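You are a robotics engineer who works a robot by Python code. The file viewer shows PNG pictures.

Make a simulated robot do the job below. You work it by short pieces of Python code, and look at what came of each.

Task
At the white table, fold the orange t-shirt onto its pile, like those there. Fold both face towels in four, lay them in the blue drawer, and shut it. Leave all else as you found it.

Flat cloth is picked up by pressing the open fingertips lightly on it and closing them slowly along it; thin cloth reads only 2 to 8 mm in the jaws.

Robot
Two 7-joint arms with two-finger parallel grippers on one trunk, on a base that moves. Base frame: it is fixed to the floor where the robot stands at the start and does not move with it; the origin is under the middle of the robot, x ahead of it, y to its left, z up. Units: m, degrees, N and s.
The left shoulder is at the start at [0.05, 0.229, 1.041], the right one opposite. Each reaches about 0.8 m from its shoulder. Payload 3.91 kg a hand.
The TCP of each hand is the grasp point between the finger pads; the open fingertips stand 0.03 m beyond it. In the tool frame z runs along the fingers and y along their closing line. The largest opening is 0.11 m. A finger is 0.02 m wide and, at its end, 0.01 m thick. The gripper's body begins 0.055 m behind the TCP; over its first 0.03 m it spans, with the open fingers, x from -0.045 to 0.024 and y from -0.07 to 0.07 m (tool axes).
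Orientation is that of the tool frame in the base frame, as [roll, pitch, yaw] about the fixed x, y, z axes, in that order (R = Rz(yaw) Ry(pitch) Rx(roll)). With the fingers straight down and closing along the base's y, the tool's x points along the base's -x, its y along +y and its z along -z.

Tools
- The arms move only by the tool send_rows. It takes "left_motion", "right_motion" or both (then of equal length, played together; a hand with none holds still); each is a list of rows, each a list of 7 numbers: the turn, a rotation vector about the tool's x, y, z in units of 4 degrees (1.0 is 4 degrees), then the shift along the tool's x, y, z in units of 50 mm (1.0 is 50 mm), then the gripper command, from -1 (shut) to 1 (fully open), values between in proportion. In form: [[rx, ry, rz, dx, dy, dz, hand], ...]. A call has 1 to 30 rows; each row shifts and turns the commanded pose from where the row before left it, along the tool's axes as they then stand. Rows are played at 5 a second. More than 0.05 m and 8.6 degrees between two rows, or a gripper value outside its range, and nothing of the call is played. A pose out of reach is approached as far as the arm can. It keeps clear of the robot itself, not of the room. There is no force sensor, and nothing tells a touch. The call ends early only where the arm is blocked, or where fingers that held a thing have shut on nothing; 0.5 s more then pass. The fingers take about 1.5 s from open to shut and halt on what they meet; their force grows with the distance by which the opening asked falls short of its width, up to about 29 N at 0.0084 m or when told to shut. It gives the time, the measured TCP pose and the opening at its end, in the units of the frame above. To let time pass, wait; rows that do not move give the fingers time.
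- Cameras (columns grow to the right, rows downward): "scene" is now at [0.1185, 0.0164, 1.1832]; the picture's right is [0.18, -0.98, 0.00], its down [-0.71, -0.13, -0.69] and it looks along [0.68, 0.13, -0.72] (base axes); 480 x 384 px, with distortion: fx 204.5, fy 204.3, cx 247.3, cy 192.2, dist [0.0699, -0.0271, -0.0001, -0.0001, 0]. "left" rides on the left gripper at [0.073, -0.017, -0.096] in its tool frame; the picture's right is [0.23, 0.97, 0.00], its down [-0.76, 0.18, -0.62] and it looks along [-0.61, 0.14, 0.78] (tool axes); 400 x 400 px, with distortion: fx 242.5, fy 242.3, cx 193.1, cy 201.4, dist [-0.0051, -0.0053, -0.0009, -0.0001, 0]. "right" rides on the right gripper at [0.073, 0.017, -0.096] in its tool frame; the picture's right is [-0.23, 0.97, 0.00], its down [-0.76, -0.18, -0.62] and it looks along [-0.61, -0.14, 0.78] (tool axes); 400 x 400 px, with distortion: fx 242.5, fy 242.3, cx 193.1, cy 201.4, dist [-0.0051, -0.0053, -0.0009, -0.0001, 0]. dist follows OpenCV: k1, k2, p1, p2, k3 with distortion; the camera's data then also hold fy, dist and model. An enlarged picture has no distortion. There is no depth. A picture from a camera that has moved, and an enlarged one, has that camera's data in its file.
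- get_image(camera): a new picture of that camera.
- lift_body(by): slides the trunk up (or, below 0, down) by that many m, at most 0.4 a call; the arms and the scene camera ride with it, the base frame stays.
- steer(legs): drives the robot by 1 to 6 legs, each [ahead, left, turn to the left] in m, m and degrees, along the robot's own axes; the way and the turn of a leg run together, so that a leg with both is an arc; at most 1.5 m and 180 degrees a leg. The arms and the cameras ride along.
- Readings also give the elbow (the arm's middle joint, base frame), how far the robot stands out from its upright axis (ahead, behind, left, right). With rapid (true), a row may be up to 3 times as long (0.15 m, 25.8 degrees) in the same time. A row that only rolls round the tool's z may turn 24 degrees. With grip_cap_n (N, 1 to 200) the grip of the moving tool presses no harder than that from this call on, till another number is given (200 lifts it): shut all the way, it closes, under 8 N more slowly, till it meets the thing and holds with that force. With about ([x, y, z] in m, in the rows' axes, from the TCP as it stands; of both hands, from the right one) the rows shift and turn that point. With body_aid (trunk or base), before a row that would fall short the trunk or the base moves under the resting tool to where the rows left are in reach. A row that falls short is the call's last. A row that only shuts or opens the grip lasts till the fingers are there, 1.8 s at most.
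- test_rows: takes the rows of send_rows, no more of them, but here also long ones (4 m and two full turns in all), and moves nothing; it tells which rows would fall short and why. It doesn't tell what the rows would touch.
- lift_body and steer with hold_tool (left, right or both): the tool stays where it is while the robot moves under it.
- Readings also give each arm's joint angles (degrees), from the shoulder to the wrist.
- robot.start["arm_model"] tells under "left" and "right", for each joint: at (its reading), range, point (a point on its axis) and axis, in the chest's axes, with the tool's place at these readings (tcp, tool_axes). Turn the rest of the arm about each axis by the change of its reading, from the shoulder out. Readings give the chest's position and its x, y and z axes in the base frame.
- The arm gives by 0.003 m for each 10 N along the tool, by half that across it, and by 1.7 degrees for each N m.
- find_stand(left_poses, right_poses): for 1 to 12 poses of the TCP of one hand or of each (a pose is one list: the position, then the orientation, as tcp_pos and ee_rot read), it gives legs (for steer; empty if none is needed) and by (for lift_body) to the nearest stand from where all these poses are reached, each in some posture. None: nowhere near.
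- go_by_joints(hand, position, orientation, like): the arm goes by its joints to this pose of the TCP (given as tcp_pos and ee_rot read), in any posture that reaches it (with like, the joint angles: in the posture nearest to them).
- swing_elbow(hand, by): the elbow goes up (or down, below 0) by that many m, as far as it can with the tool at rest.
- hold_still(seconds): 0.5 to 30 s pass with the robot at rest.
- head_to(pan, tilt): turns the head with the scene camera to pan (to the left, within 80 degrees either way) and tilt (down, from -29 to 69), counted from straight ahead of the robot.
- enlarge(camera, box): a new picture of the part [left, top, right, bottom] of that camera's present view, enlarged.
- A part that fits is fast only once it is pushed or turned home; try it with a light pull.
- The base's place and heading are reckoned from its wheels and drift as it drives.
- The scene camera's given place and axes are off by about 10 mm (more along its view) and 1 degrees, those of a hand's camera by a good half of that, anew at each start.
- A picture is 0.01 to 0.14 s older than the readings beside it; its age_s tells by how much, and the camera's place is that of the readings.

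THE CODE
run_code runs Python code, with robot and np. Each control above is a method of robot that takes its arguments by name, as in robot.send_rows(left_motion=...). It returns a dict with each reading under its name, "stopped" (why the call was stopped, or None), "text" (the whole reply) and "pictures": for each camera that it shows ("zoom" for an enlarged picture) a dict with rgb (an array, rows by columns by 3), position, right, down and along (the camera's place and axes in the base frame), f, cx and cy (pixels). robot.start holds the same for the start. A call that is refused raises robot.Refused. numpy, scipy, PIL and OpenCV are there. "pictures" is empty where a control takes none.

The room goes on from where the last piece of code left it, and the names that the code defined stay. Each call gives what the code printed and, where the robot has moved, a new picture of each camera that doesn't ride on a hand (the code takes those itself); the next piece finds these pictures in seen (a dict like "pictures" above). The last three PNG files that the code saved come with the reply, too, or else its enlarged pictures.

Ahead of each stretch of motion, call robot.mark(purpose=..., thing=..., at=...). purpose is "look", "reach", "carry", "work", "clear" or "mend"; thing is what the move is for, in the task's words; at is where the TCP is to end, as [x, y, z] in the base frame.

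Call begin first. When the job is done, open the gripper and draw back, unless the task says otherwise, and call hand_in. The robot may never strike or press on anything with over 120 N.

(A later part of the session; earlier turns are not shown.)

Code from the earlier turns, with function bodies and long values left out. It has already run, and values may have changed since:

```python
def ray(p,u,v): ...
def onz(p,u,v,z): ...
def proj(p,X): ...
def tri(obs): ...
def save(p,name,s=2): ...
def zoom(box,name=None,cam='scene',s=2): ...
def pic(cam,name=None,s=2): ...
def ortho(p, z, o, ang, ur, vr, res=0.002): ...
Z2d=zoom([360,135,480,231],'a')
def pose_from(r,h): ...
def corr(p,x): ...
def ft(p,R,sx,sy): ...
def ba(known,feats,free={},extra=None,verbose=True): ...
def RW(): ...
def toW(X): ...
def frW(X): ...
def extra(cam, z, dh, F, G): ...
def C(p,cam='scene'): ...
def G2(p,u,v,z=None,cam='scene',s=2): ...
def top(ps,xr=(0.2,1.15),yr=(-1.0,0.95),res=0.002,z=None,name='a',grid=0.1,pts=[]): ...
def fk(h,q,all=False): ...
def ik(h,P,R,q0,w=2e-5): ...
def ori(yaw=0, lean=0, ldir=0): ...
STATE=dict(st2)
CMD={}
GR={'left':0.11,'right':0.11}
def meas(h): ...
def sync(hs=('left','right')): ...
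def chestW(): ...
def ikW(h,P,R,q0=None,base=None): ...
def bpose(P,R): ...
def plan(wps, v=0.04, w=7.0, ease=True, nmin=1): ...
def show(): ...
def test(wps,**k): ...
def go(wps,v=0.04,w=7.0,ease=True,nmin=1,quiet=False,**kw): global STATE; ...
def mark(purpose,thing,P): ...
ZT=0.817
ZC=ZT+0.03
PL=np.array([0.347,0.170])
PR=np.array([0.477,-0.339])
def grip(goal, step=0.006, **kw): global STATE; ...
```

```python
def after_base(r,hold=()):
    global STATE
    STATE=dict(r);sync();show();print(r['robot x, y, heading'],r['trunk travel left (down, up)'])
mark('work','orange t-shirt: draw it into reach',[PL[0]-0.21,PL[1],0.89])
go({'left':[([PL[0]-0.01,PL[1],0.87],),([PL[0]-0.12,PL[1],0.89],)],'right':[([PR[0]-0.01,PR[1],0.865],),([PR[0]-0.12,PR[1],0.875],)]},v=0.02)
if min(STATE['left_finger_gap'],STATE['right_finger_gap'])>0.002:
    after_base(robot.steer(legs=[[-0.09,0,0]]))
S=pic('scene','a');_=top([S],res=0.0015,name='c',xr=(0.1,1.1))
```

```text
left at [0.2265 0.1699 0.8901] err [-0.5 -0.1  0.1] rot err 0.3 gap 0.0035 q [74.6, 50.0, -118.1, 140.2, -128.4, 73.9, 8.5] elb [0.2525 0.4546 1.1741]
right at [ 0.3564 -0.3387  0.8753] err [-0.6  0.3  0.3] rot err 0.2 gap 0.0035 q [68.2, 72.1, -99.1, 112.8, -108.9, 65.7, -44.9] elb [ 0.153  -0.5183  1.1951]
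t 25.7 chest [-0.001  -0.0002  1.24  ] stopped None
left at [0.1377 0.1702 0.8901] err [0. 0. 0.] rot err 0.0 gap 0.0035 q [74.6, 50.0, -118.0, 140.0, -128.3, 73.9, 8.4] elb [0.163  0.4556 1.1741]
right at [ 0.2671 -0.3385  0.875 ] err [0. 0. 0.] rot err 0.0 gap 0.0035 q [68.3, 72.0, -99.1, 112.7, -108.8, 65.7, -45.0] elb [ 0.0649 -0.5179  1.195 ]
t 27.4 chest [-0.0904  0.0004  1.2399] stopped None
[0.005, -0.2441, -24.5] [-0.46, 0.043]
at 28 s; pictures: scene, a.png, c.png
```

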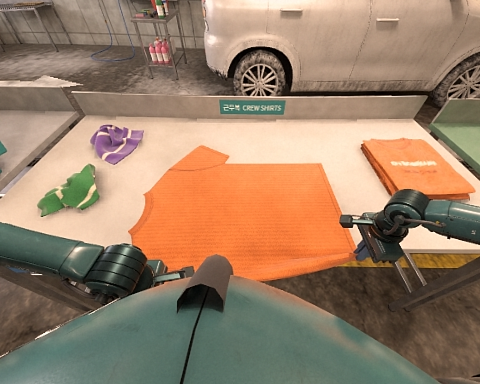

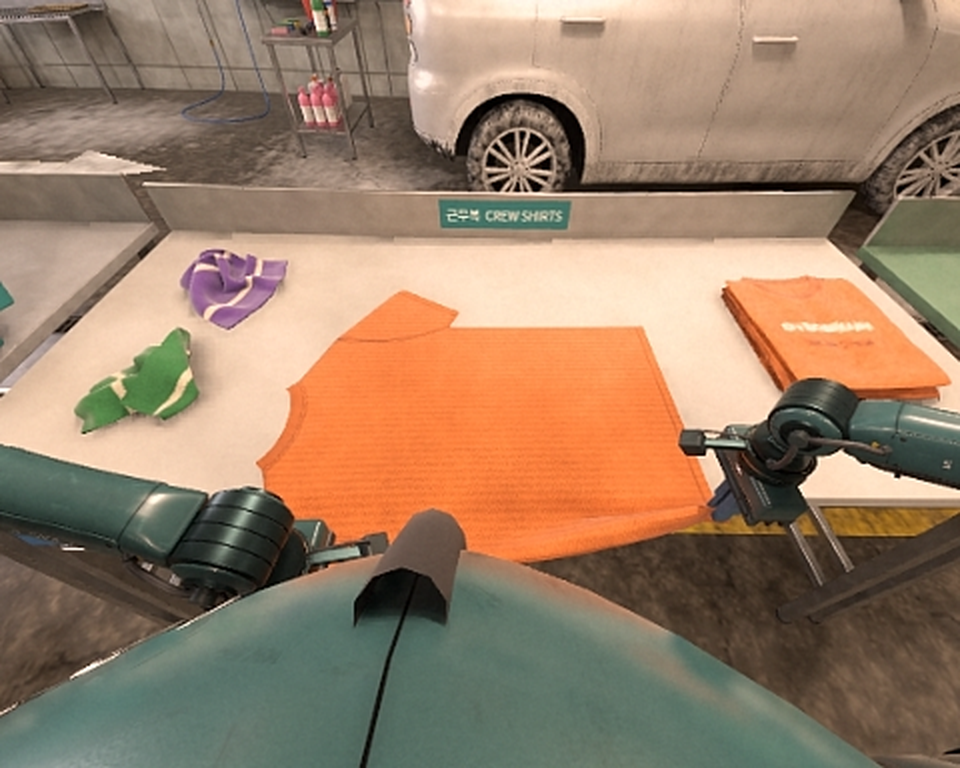

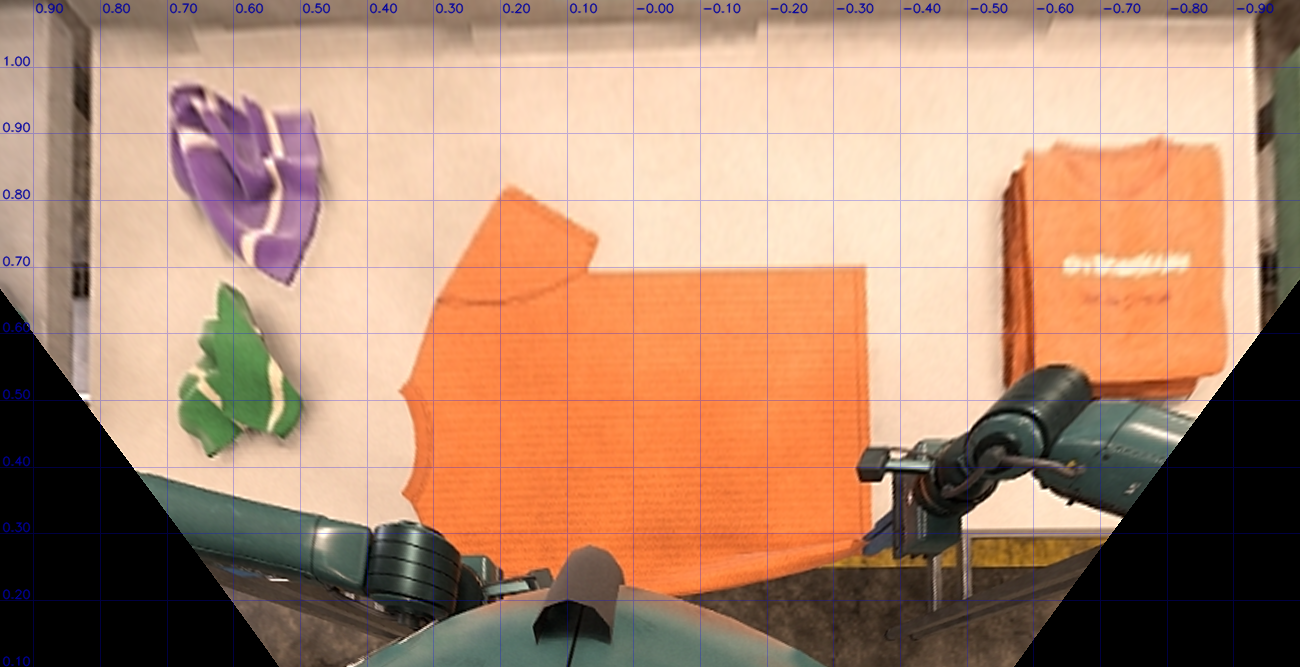

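```python
Z6a=zoom([352,122,480,224],'a');Z6b=zoom([110,135,270,263],'b');Z6c=zoom([250,150,410,278],'c')
```

```text
at 28 s; pictures: a.png, b.png, c.png
```

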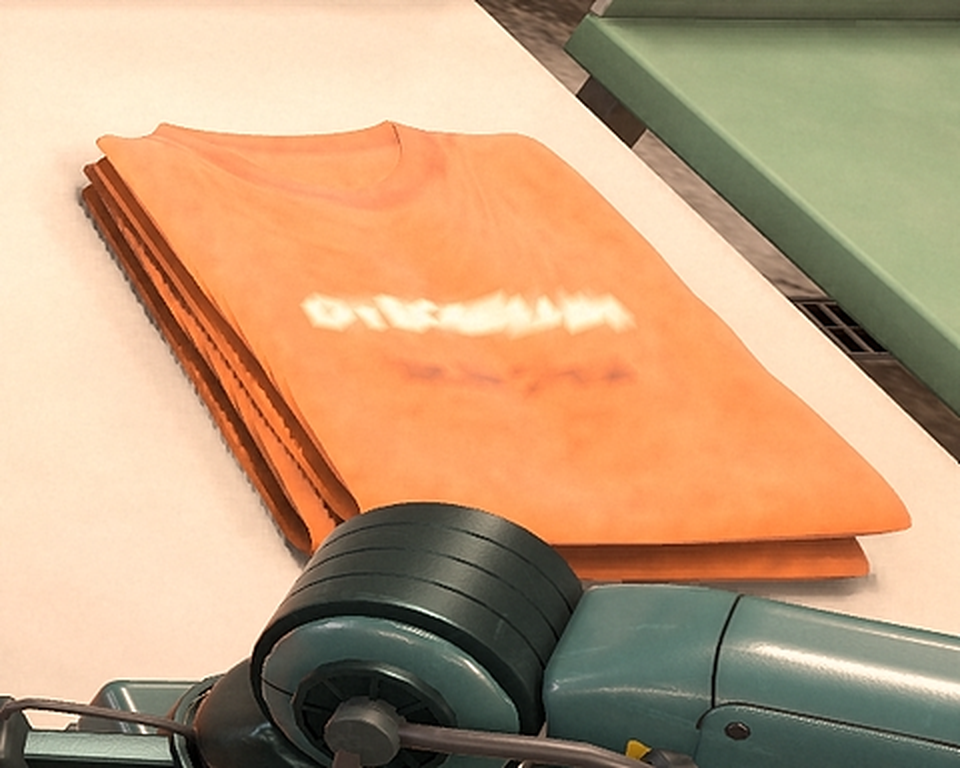

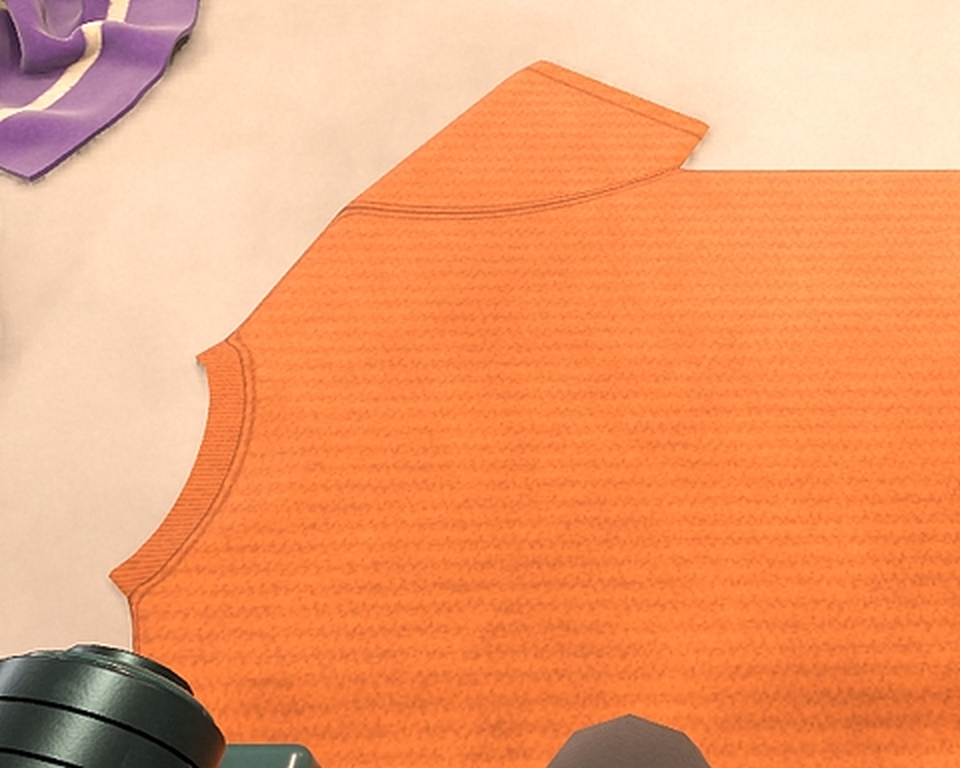

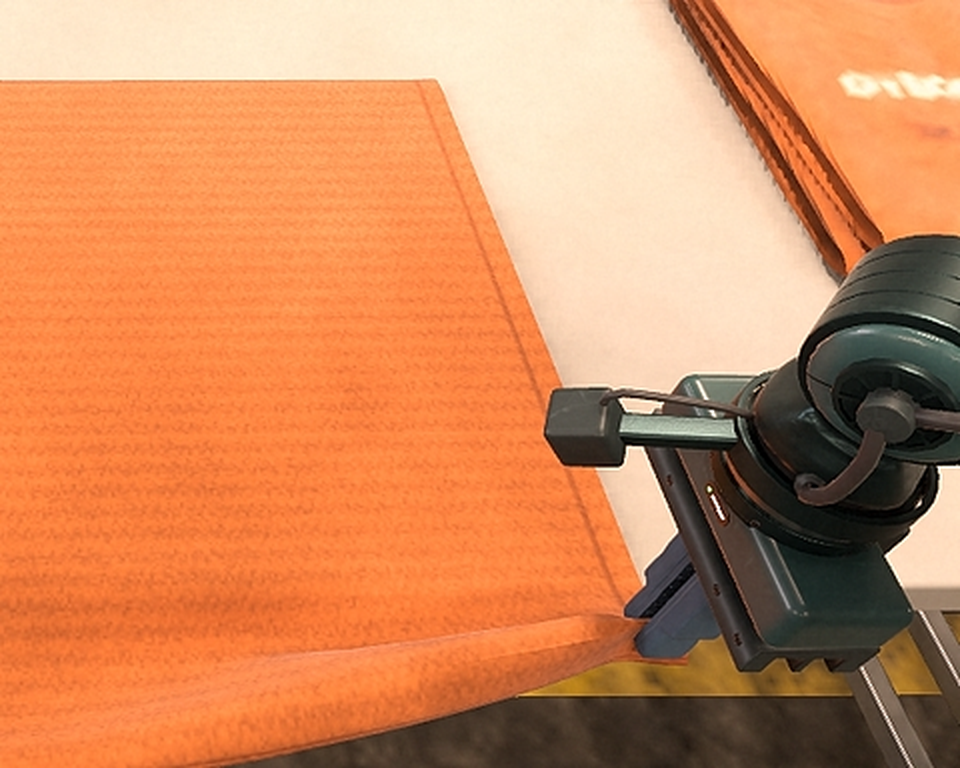

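```python
for a,b in [((103,143),(97,141)),((176,120),(162,124)),((434,117),(391,122)),((590,135),(528,135))]:
    print(toW(tri([(C(Z2d),a[0]/2,a[1]/2),(C(Z6a),b[0]/2,b[1]/2)])[0]))
for z in (0.85,0.86,0.87):
    print(z,[G2(Z6a,u,v,z)[:2] for u,v in [(97,141),(162,124),(391,122),(540,142),(358,515),(911,522),(700,543)]], np.linalg.norm(G2(Z6a,162,124,z)-G2(Z6a,391,122,z)))
print('bottom',[G2(Z6a,u,v,0.822)[:2] for u,v in [(82,195),(305,550),(866,572)]])
for n,(p,u,v) in dict(ncol=(Z6b,109,575),fcol=(Z6b,196,357),ftip=(Z6b,540,61),fsl=(Z6b,710,127),fpit=(Z6b,682,169),fhem=(Z6c,436,79),edge=(Z6c,940,586)).items(): print(n,G2(p,u,v))
```

```text
[ 0.8282 -0.561   0.8425]
[ 0.8605 -0.6187  0.8341]
[ 0.8687 -0.7705  0.8325]
[ 0.841  -0.8368  0.8427]
0.85 [array([ 0.8169, -0.5532]), array([ 0.8358, -0.6006]), array([ 0.8416, -0.7461]), array([ 0.8226, -0.8289]), array([ 0.513 , -0.5652]), array([ 0.512 , -0.8338]), array([ 0.4973, -0.7213])] 0.14557639059286623
0.86 [array([ 0.8022, -0.5433]), array([ 0.8208, -0.5899]), array([ 0.8265, -0.7327]), array([ 0.8078, -0.8139]), array([ 0.5039, -0.5551]), array([ 0.5029, -0.8187]), array([ 0.4884, -0.7083])] 0.14290942896939518
0.87 [array([ 0.7875, -0.5334]), array([ 0.8058, -0.5791]), array([ 0.8114, -0.7192]), array([ 0.793, -0.799]), array([ 0.4947, -0.5449]), array([ 0.4938, -0.8037]), array([ 0.4796, -0.6954])] 0.1402424673459241
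bottom [array([ 0.8009, -0.5502]), array([ 0.5149, -0.5556]), array([ 0.5041, -0.829 ])]
ncol [0.3588 0.3468 0.817 ]
fcol [0.5113 0.3505 0.817 ]
ftip [0.8178 0.1845 0.817 ]
fsl [0.7395 0.0484 0.817 ]
fpit [0.6919 0.0659 0.817 ]
fhem [ 0.7006 -0.3481  0.817 ]
edge [ 0.3061 -0.513   0.817 ]
at 28 s; pictures: none, as the robot has not moved
```

```python
def tip(P,R,g=None): return (np.array(P,float)-0.03*R[:,2],R,g)
def arc(h,y,x0,z0,xf,x1,z1,top_,yaw,l0,l1,n=8):
    out=[]
    for t in np.linspace(0,1,n+1)[1:]:
        a0=np.arctan2((z0-ZT)/top_,1e-9+np.sqrt(max(0,1-((z0-ZT)/top_)**2)));a1=np.pi-np.arcsin((z1-ZT)/top_)
        a=a0+(a1-a0)*t
        c=np.cos(a);x=xf+((x0-xf)*c/np.cos(a0) if c>0 else (x1-xf)*c/np.cos(a1))
        out.append(tip([x,y,ZT+top_*np.sin(a)],ori(yaw,l0+(l1-l0)*t)))
    return out
for lL in (-15,-25,-35):
    wp={'left':arc('left',0.166,0.138,0.86,0.305,0.470,0.84,0.15,90,0,lL),'right':arc('right',-0.338,0.267,0.845,0.318,0.362,0.838,0.058,-90,0,-45)}
    test(wp,v=0.025)
    print(ikW('left',*wp['left'][-1][:2]),ikW('right',*wp['right'][-1][:2]))
```

```text
20 rows: right hand would fall short: row 20 (row 20: joint 4 at its end (1 is at the shoulder); short by 0.006 m and 1.0 degrees; the last pose is in reach with the trunk moved by -0.05 m; with body_aid the robot looks for a place from which the rows are in reach)
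(array([ 71.,   8., -89.,  29., -92.,  87., -69.]), np.float64(0.0001), array([0.254, 0.254, 1.142])) (array([ 66.,  14., -89.,   8., -93., 110., -97.]), np.float64(0.0065), array([ 0.239, -0.284,  1.117]))
20 rows: left hand would fall short: row 18, 19, 20 (row 18: the arm is stretched; short by 0.005 m and 0.0 degrees; the last pose is in reach with the trunk moved by -0.15 m; with body_aid the robot looks for a place from which the rows are in reach)
right hand would fall short: row 20 (row 20: the arm is stretched; short by 0.004 m and 1.0 degrees; the last pose is in reach with the trunk moved by -0.05 m; with body_aid the robot looks for a place from which the rows are in reach)
(array([ 71.,  -2., -86.,   8., -94.,  93., -80.]), np.float64(0.0198), array([0.253, 0.199, 1.143])) (array([ 66.,  14., -89.,   8., -93., 110., -97.]), np.float64(0.0065), array([ 0.239, -0.284,  1.117]))
20 rows: left hand would fall short: row 17, 18, 19, 20 (row 17: the arm is stretched; short by 0.017 m and 1.0 degrees; no clear posture reaches the last pose from here; it does with the base 0.1 m ahead and 0.0 to the left and the trunk moved by -0.15; with body_aid the robot looks for a place from which the rows are in reach)
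right hand would fall short: row 20 (row 20: joint 4 at its end (1 is at the shoulder); short by 0.006 m and 1.0 degrees; the last pose is in reach with the trunk moved by -0.05 m; with body_aid the robot looks for a place from which the rows are in reach)
(array([ 71.,  -2., -86.,   8., -92.,  97., -81.]), np.float64(0.0474), array([0.253, 0.2  , 1.142])) (array([ 66.,  14., -89.,   8., -93., 110., -97.]), np.float64(0.0065), array([ 0.239, -0.284,  1.117]))
at 28 s; pictures: scene
```

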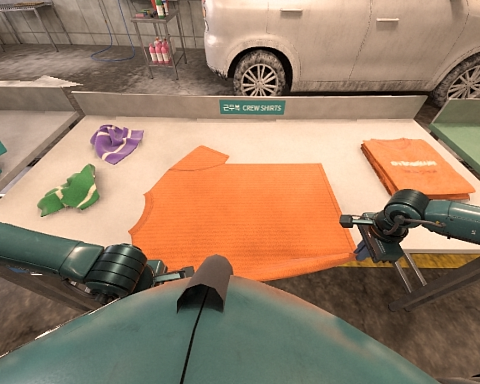

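```python
AL=arc('left',0.166,0.138,0.86,0.305,0.470,0.84,0.15,90,0,-35,n=10);AR=arc('right',-0.338,0.267,0.845,0.318,0.362,0.838,0.058,-90,0,-45,n=10)
mark('work','orange t-shirt: fold the near side over',AL[-1][0])
go({'left':AL[:6],'right':AR[:6]},v=0.022)
after_base(robot.steer(legs=[[0.08,0,0]],hold_tool='both'))
S=pic('scene','a');pic('left','b');pic('right','c');print(AL[5][0],AR[5][0])
```

```text
left at [0.3712 0.166  0.986 ] err [ 0.1 -0.  -0.5] rot err 0.4 gap 0.0032 q [87.3, 32.2, -100.0, 81.5, -74.8, 91.9, -41.8] elb [0.2327 0.3773 1.2252]
right at [ 0.3454 -0.337   0.8991] err [ 0.1  1.  -0.2] rot err 0.2 gap 0.0035 q [73.4, 47.9, -95.7, 73.0, -83.9, 93.8, -65.0] elb [ 0.1718 -0.4461  1.175 ]
t 31.1 chest [-0.0906  0.0004  1.2409] stopped None
left at [0.3692 0.1656 0.9859] err [0. 0. 0.] rot err 0.0 gap 0.0032 q [88.6, 40.9, -102.1, 102.8, -75.3, 87.7, -29.9] elb [0.2851 0.4167 1.2288]
right at [ 0.3426 -0.3383  0.899 ] err [0. 0. 0.] rot err 0.0 gap 0.0035 q [71.2, 60.6, -96.4, 95.0, -85.9, 90.5, -55.9] elb [ 0.1961 -0.4898  1.1829]
t 33.6 chest [-0.0127  0.0002  1.2394] stopped None
[0.0765, -0.2765, -24.7] [-0.459, 0.044]
[0.3711 0.166  0.9865] [ 0.3453 -0.338   0.8993]
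at 34 s; pictures: scene, a.png, b.png, c.png
```

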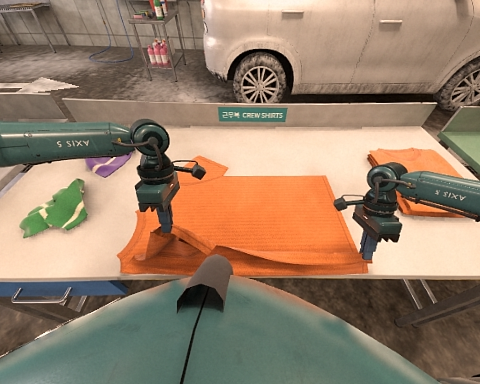

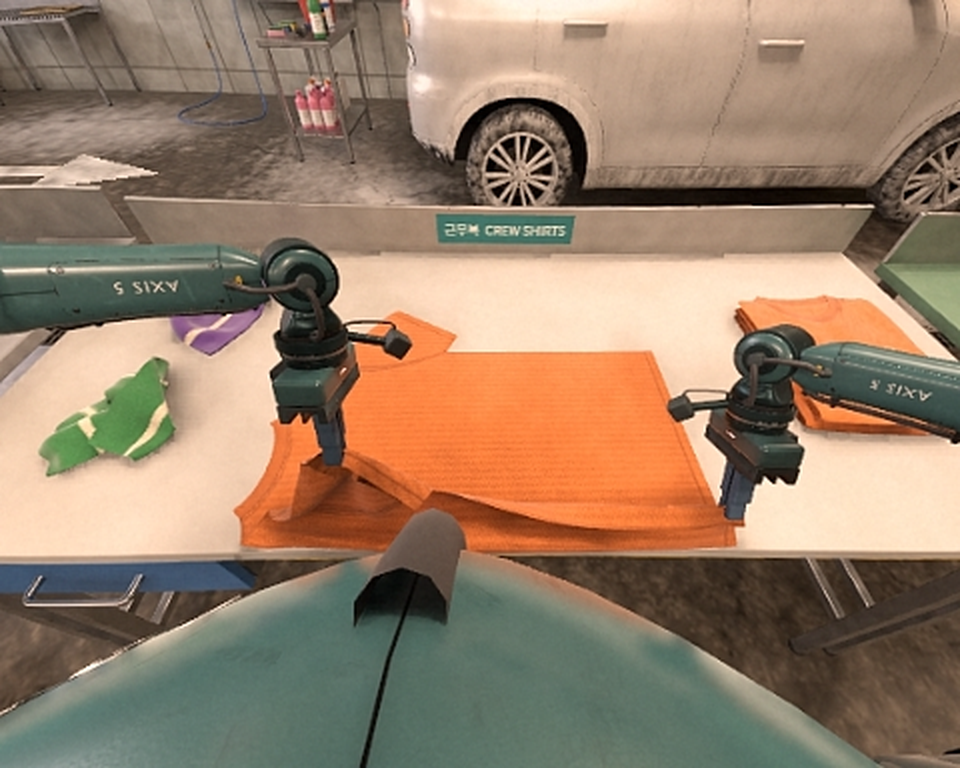

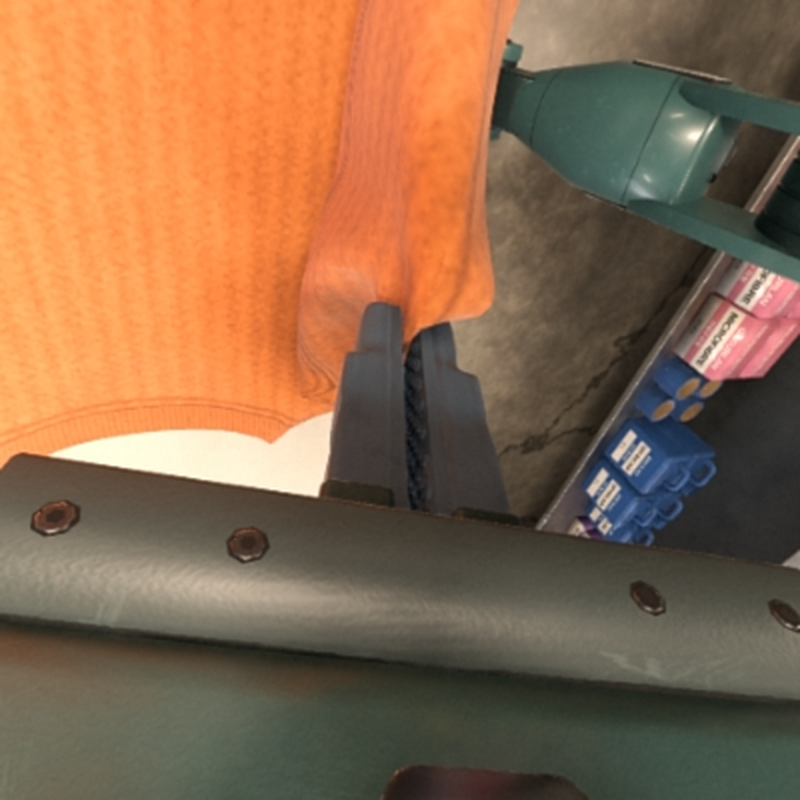

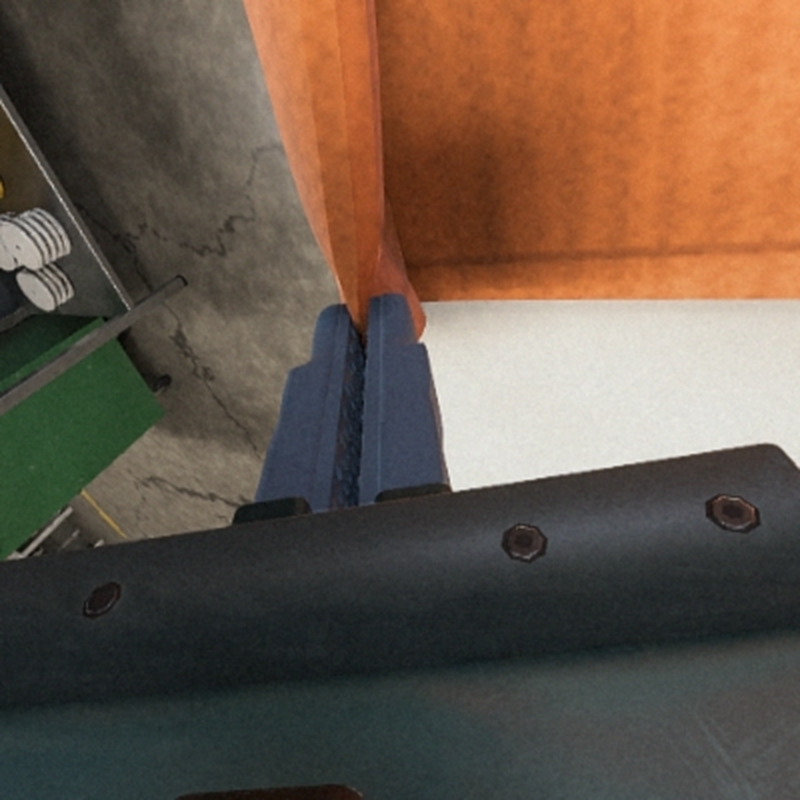

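```python
go({'left':AL[6:],'right':AR[6:]},v=0.018)
S=pic('scene');Za=zoom([105,180,245,292],'a');Zb=zoom([250,190,390,302],'b');_=top([S,Za,Zb],res=0.001,name='c',xr=(0.2,0.9),yr=(-0.5,0.5))
```

```text
left at [0.4875 0.1657 0.8647] err [ 0.3 -0.3  0.1] rot err 0.4 gap 0.0032 q [71.6, 6.8, -103.5, 26.7, -72.4, 99.6, -70.9] elb [0.3308 0.2462 1.1369]
right at [ 0.3823 -0.3381  0.8595] err [-0.9 -0.1  0.3] rot err 0.3 gap 0.0035 q [67.0, 40.1, -98.2, 59.2, -78.8, 103.9, -71.2] elb [ 0.2649 -0.4145  1.139 ]
t 36.9 chest [-0.0127  0.0005  1.2394] stopped None
at 37 s; pictures: scene, a.png, b.png, c.png
```

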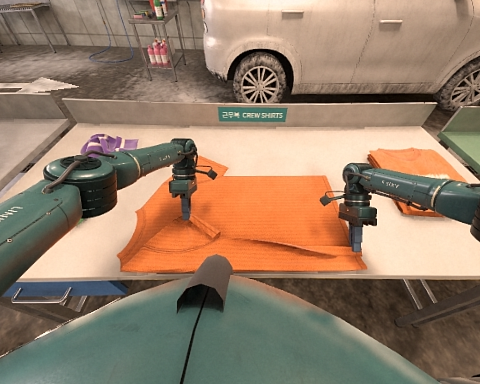

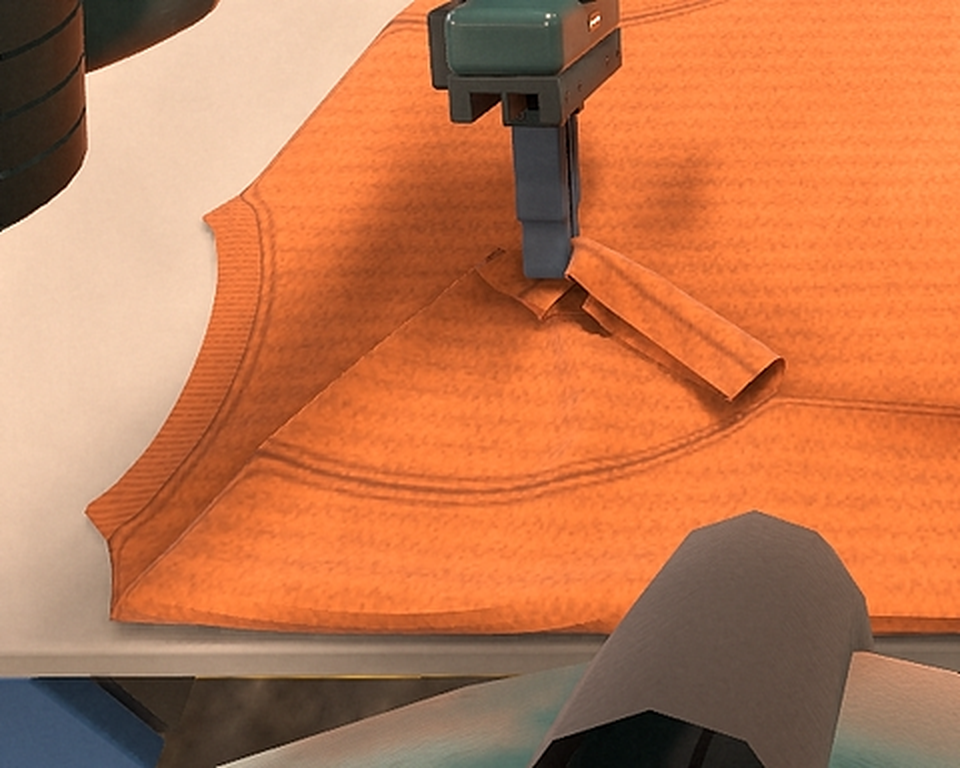

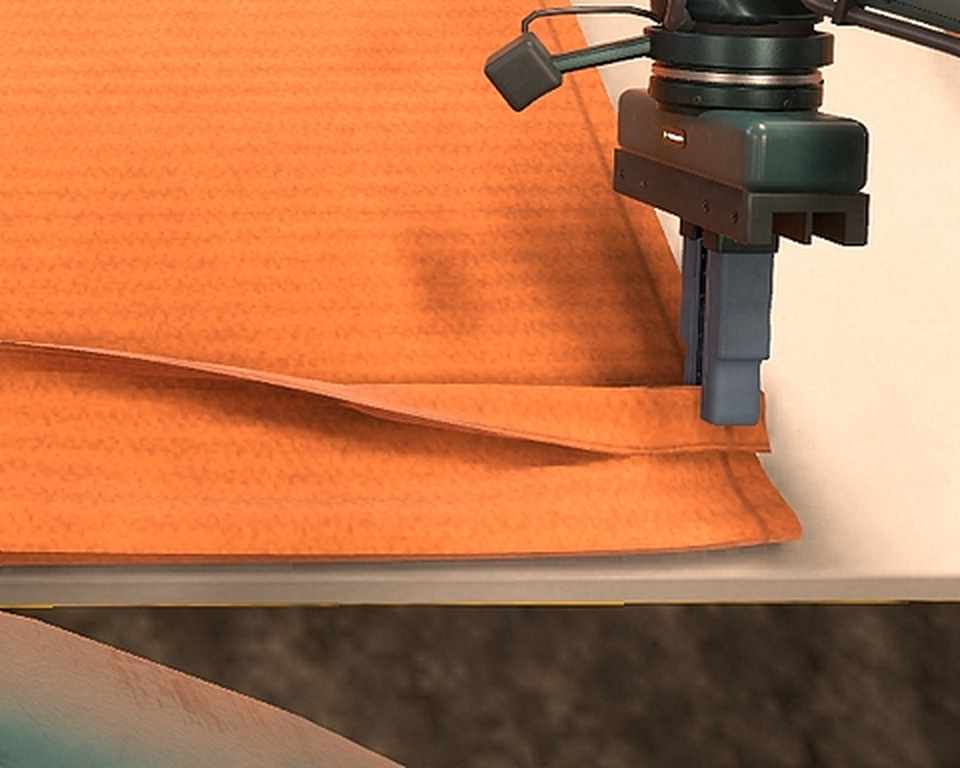

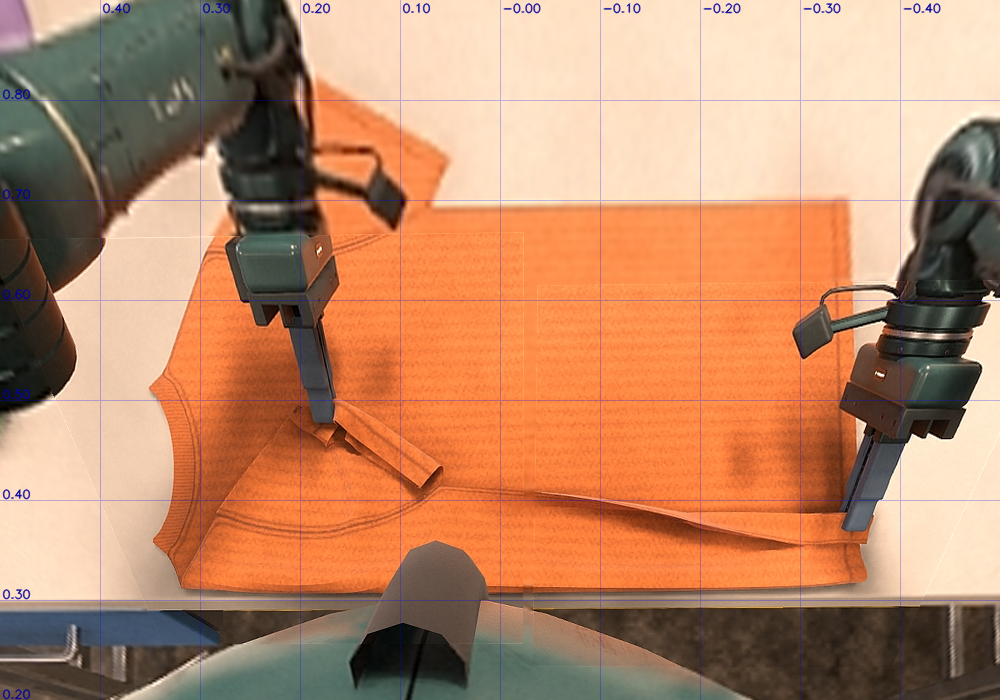

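```python
pl_,Rl_=CMD['left'];pr_,Rr_=CMD['right']
mark('clear','orange t-shirt: near flap',pl_+[0.03,0,0.08])
go({'left':[(pl_+[0.002,0,0.003],None,0.04)],'right':[(pr_+[0.002,0,0.004],None,0.04)]},v=0.01,ease=False,nmin=3)
S=pic('scene');Za=zoom([105,180,245,292],'a');Zb=zoom([250,190,390,302],'b');pic('right','c')
```

```text
left at [0.489  0.166  0.8678] err [-0.2  0.   0.2] rot err 0.3 gap 0.0399 q [72.0, 7.1, -103.3, 26.9, -72.3, 99.8, -70.4] elb [0.3317 0.2469 1.139 ]
right at [ 0.3855 -0.3383  0.8637] err [ 0.3 -0.3  0.5] rot err 0.4 gap 0.0395 q [67.4, 40.1, -98.0, 58.9, -78.5, 104.3, -71.0] elb [ 0.266  -0.4141  1.1411]
t 38.0 chest [-0.0126  0.0003  1.2393] stopped None
at 38 s; pictures: scene, a.png, b.png, c.png
```

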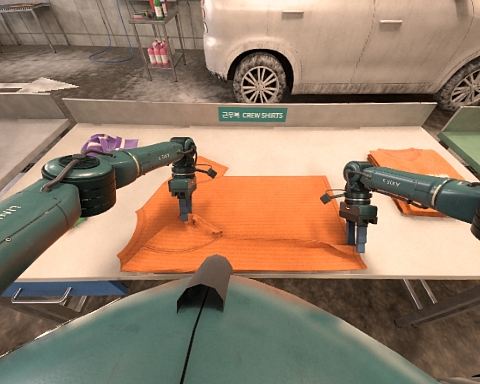

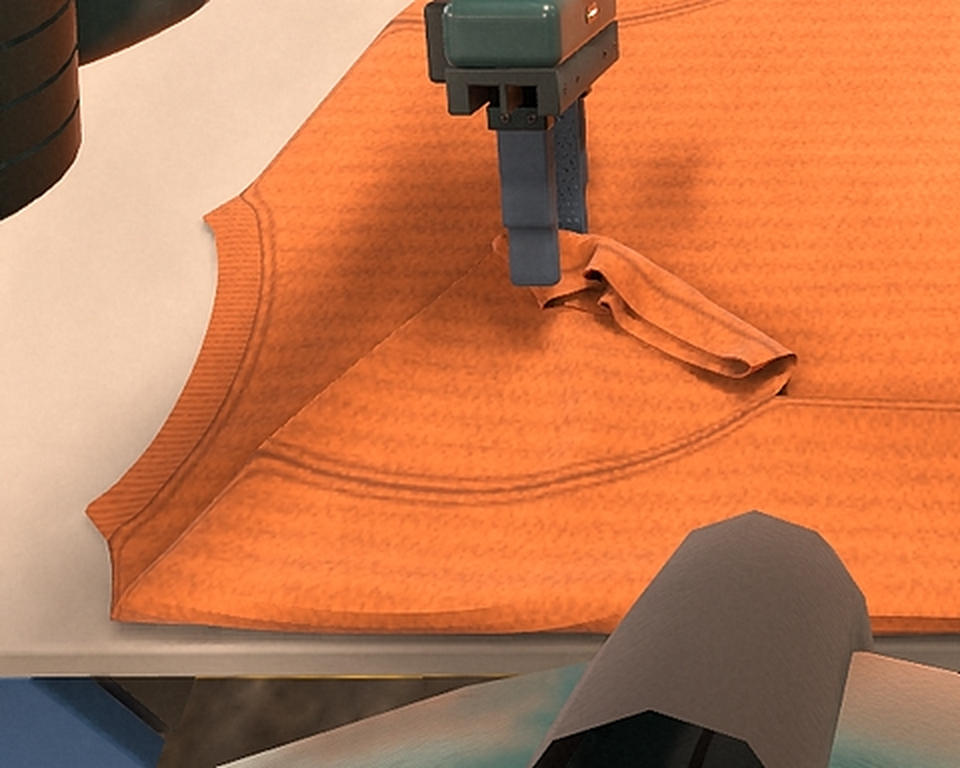

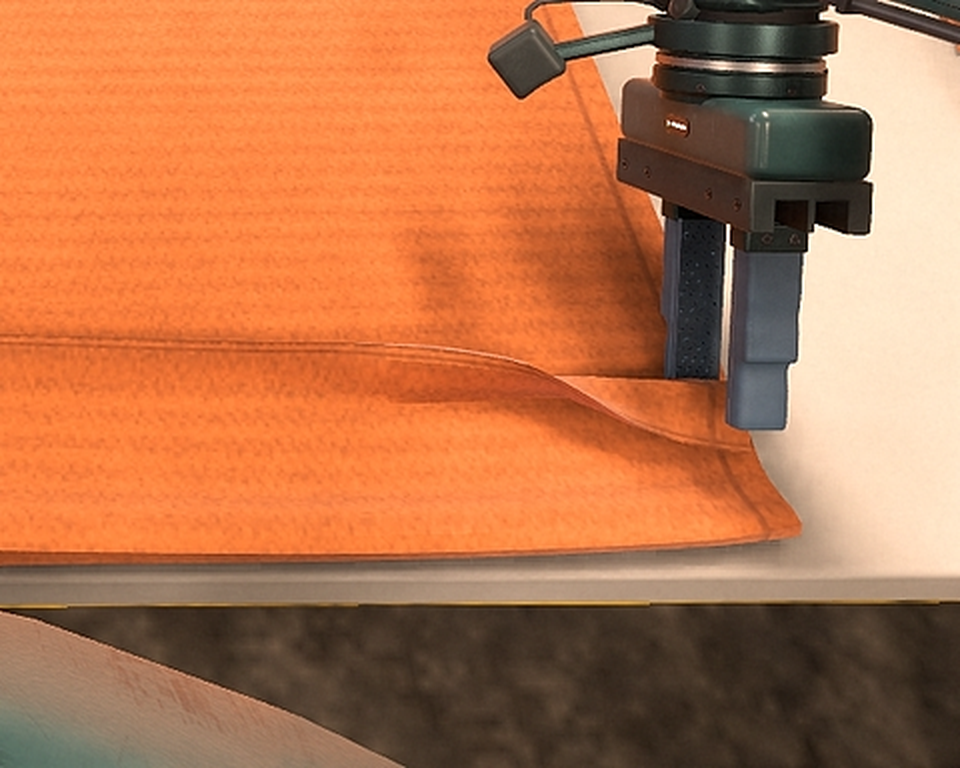

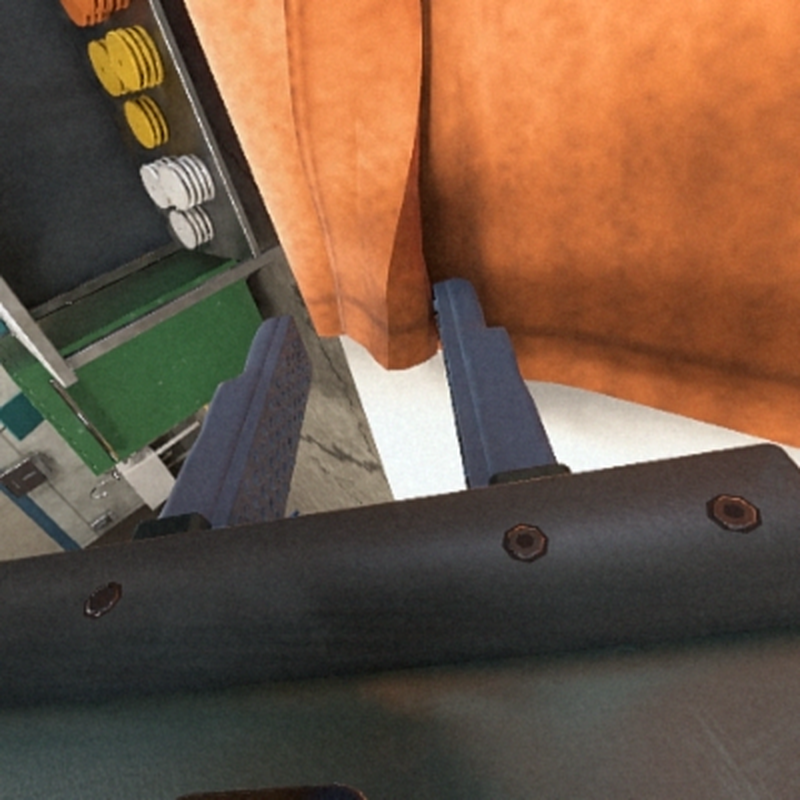

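```python
mark('work','orange t-shirt: smooth the curled flap edge',[0.465,0.162,0.862])
wp={'left':[tip([0.468,0.164,0.850],ori(90,-12),0.075),tip([0.465,0.160,0.832],ori(90,0),0.08)],
    'right':[tip([0.364,-0.336,0.848],ori(-90,-15),0.07),tip([0.362,-0.334,0.830],ori(-90,0),0.074)]}
go(wp,v=0.012,w=6)
S=pic('scene');Za=zoom([105,180,245,292],'a');pic('left','b');pic('right','c')
```

```text
left at [0.4651 0.1598 0.8622] err [ 0.1 -0.2  0.2] rot err 0.3 gap 0.0791 q [79.5, 32.4, -109.5, 86.6, -98.0, 64.4, -32.4] elb [0.3049 0.3784 1.183 ]
right at [ 0.3616 -0.334   0.8601] err [-0.4 -0.   0.1] rot err 0.2 gap 0.0738 q [65.0, 68.2, -96.2, 108.1, -109.4, 65.6, -45.3] elb [ 0.1554 -0.5094  1.1811]
t 40.6 chest [-0.0126  0.0004  1.2393] stopped None
at 41 s; pictures: scene, a.png, b.png, c.png
```

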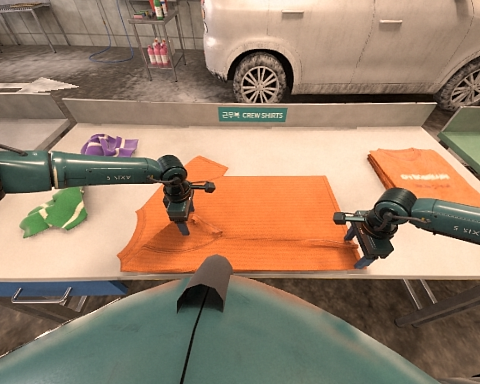

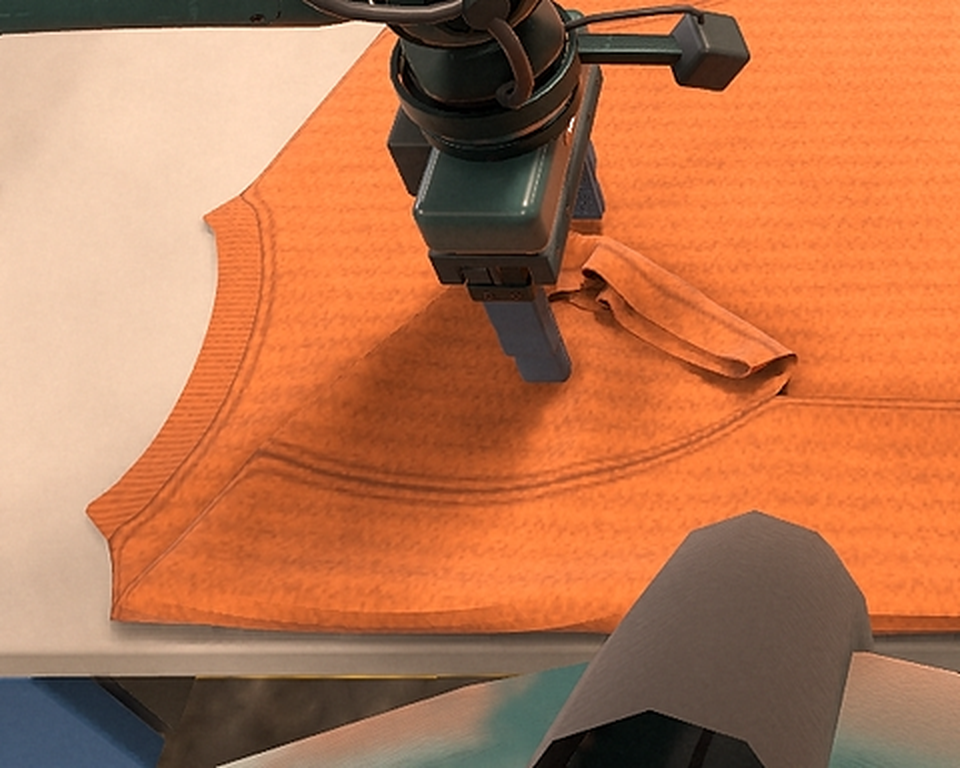

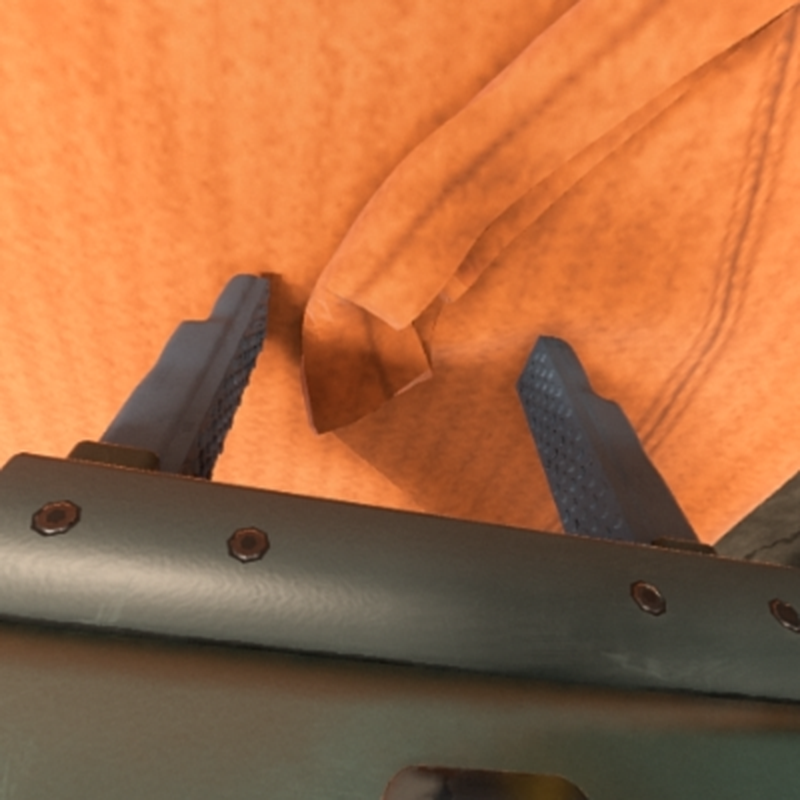

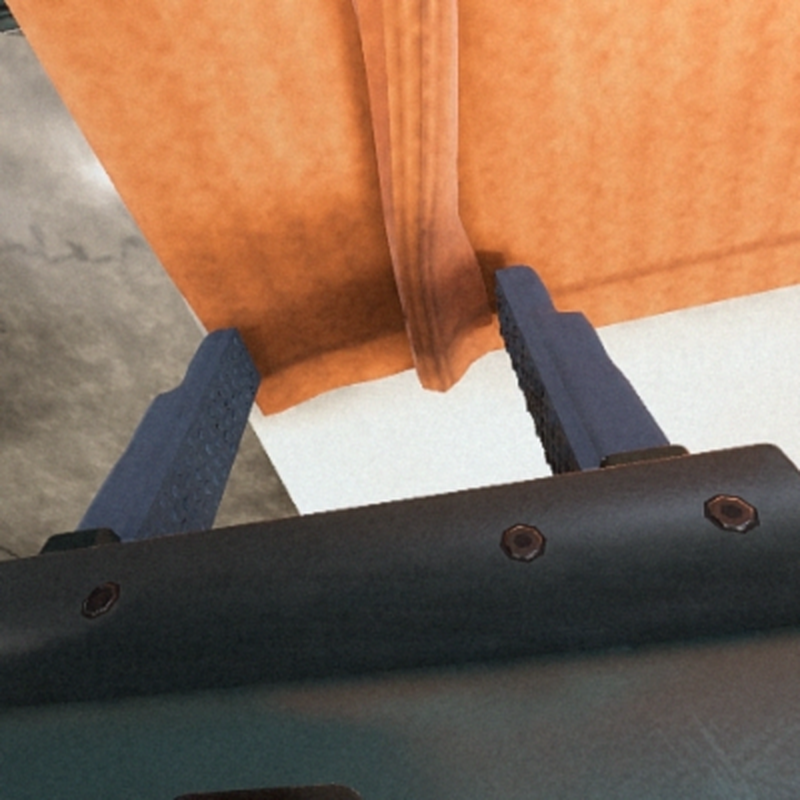

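```python
mark('work','orange t-shirt: smooth the curled flap edge',[0.59,0.135,0.87])
wp={'left':[tip([0.50,0.150,0.832],ori(90,0)),tip([0.56,0.140,0.833],ori(90,0)),tip([0.59,0.138,0.845],ori(90,0))],
    'right':[tip([0.40,-0.334,0.830],ori(-90,0)),tip([0.45,-0.334,0.831],ori(-90,0)),tip([0.48,-0.334,0.845],ori(-90,0))]}
test(wp,v=0.016)
go(wp,v=0.016)
S=pic('scene');Za=zoom([105,180,245,292],'a');pic('left','b');Zb=zoom([250,190,390,302],'c')
```

```text
10 rows: every row is in reach
left at [0.5893 0.1376 0.8748] err [-0.7 -0.4 -0.2] rot err 0.4 gap 0.0791 q [76.6, 10.8, -102.3, 40.6, -87.1, 70.4, -59.3] elb [0.3366 0.2677 1.1639]
right at [ 0.4799 -0.334   0.875 ] err [-0.1  0.   0. ] rot err 0.2 gap 0.0738 q [70.5, 52.2, -93.0, 81.5, -99.4, 70.4, -58.8] elb [ 0.2298 -0.4625  1.17  ]
t 43.0 chest [-0.0127  0.0004  1.2395] stopped None
at 43 s; pictures: scene, a.png, b.png, c.png
```

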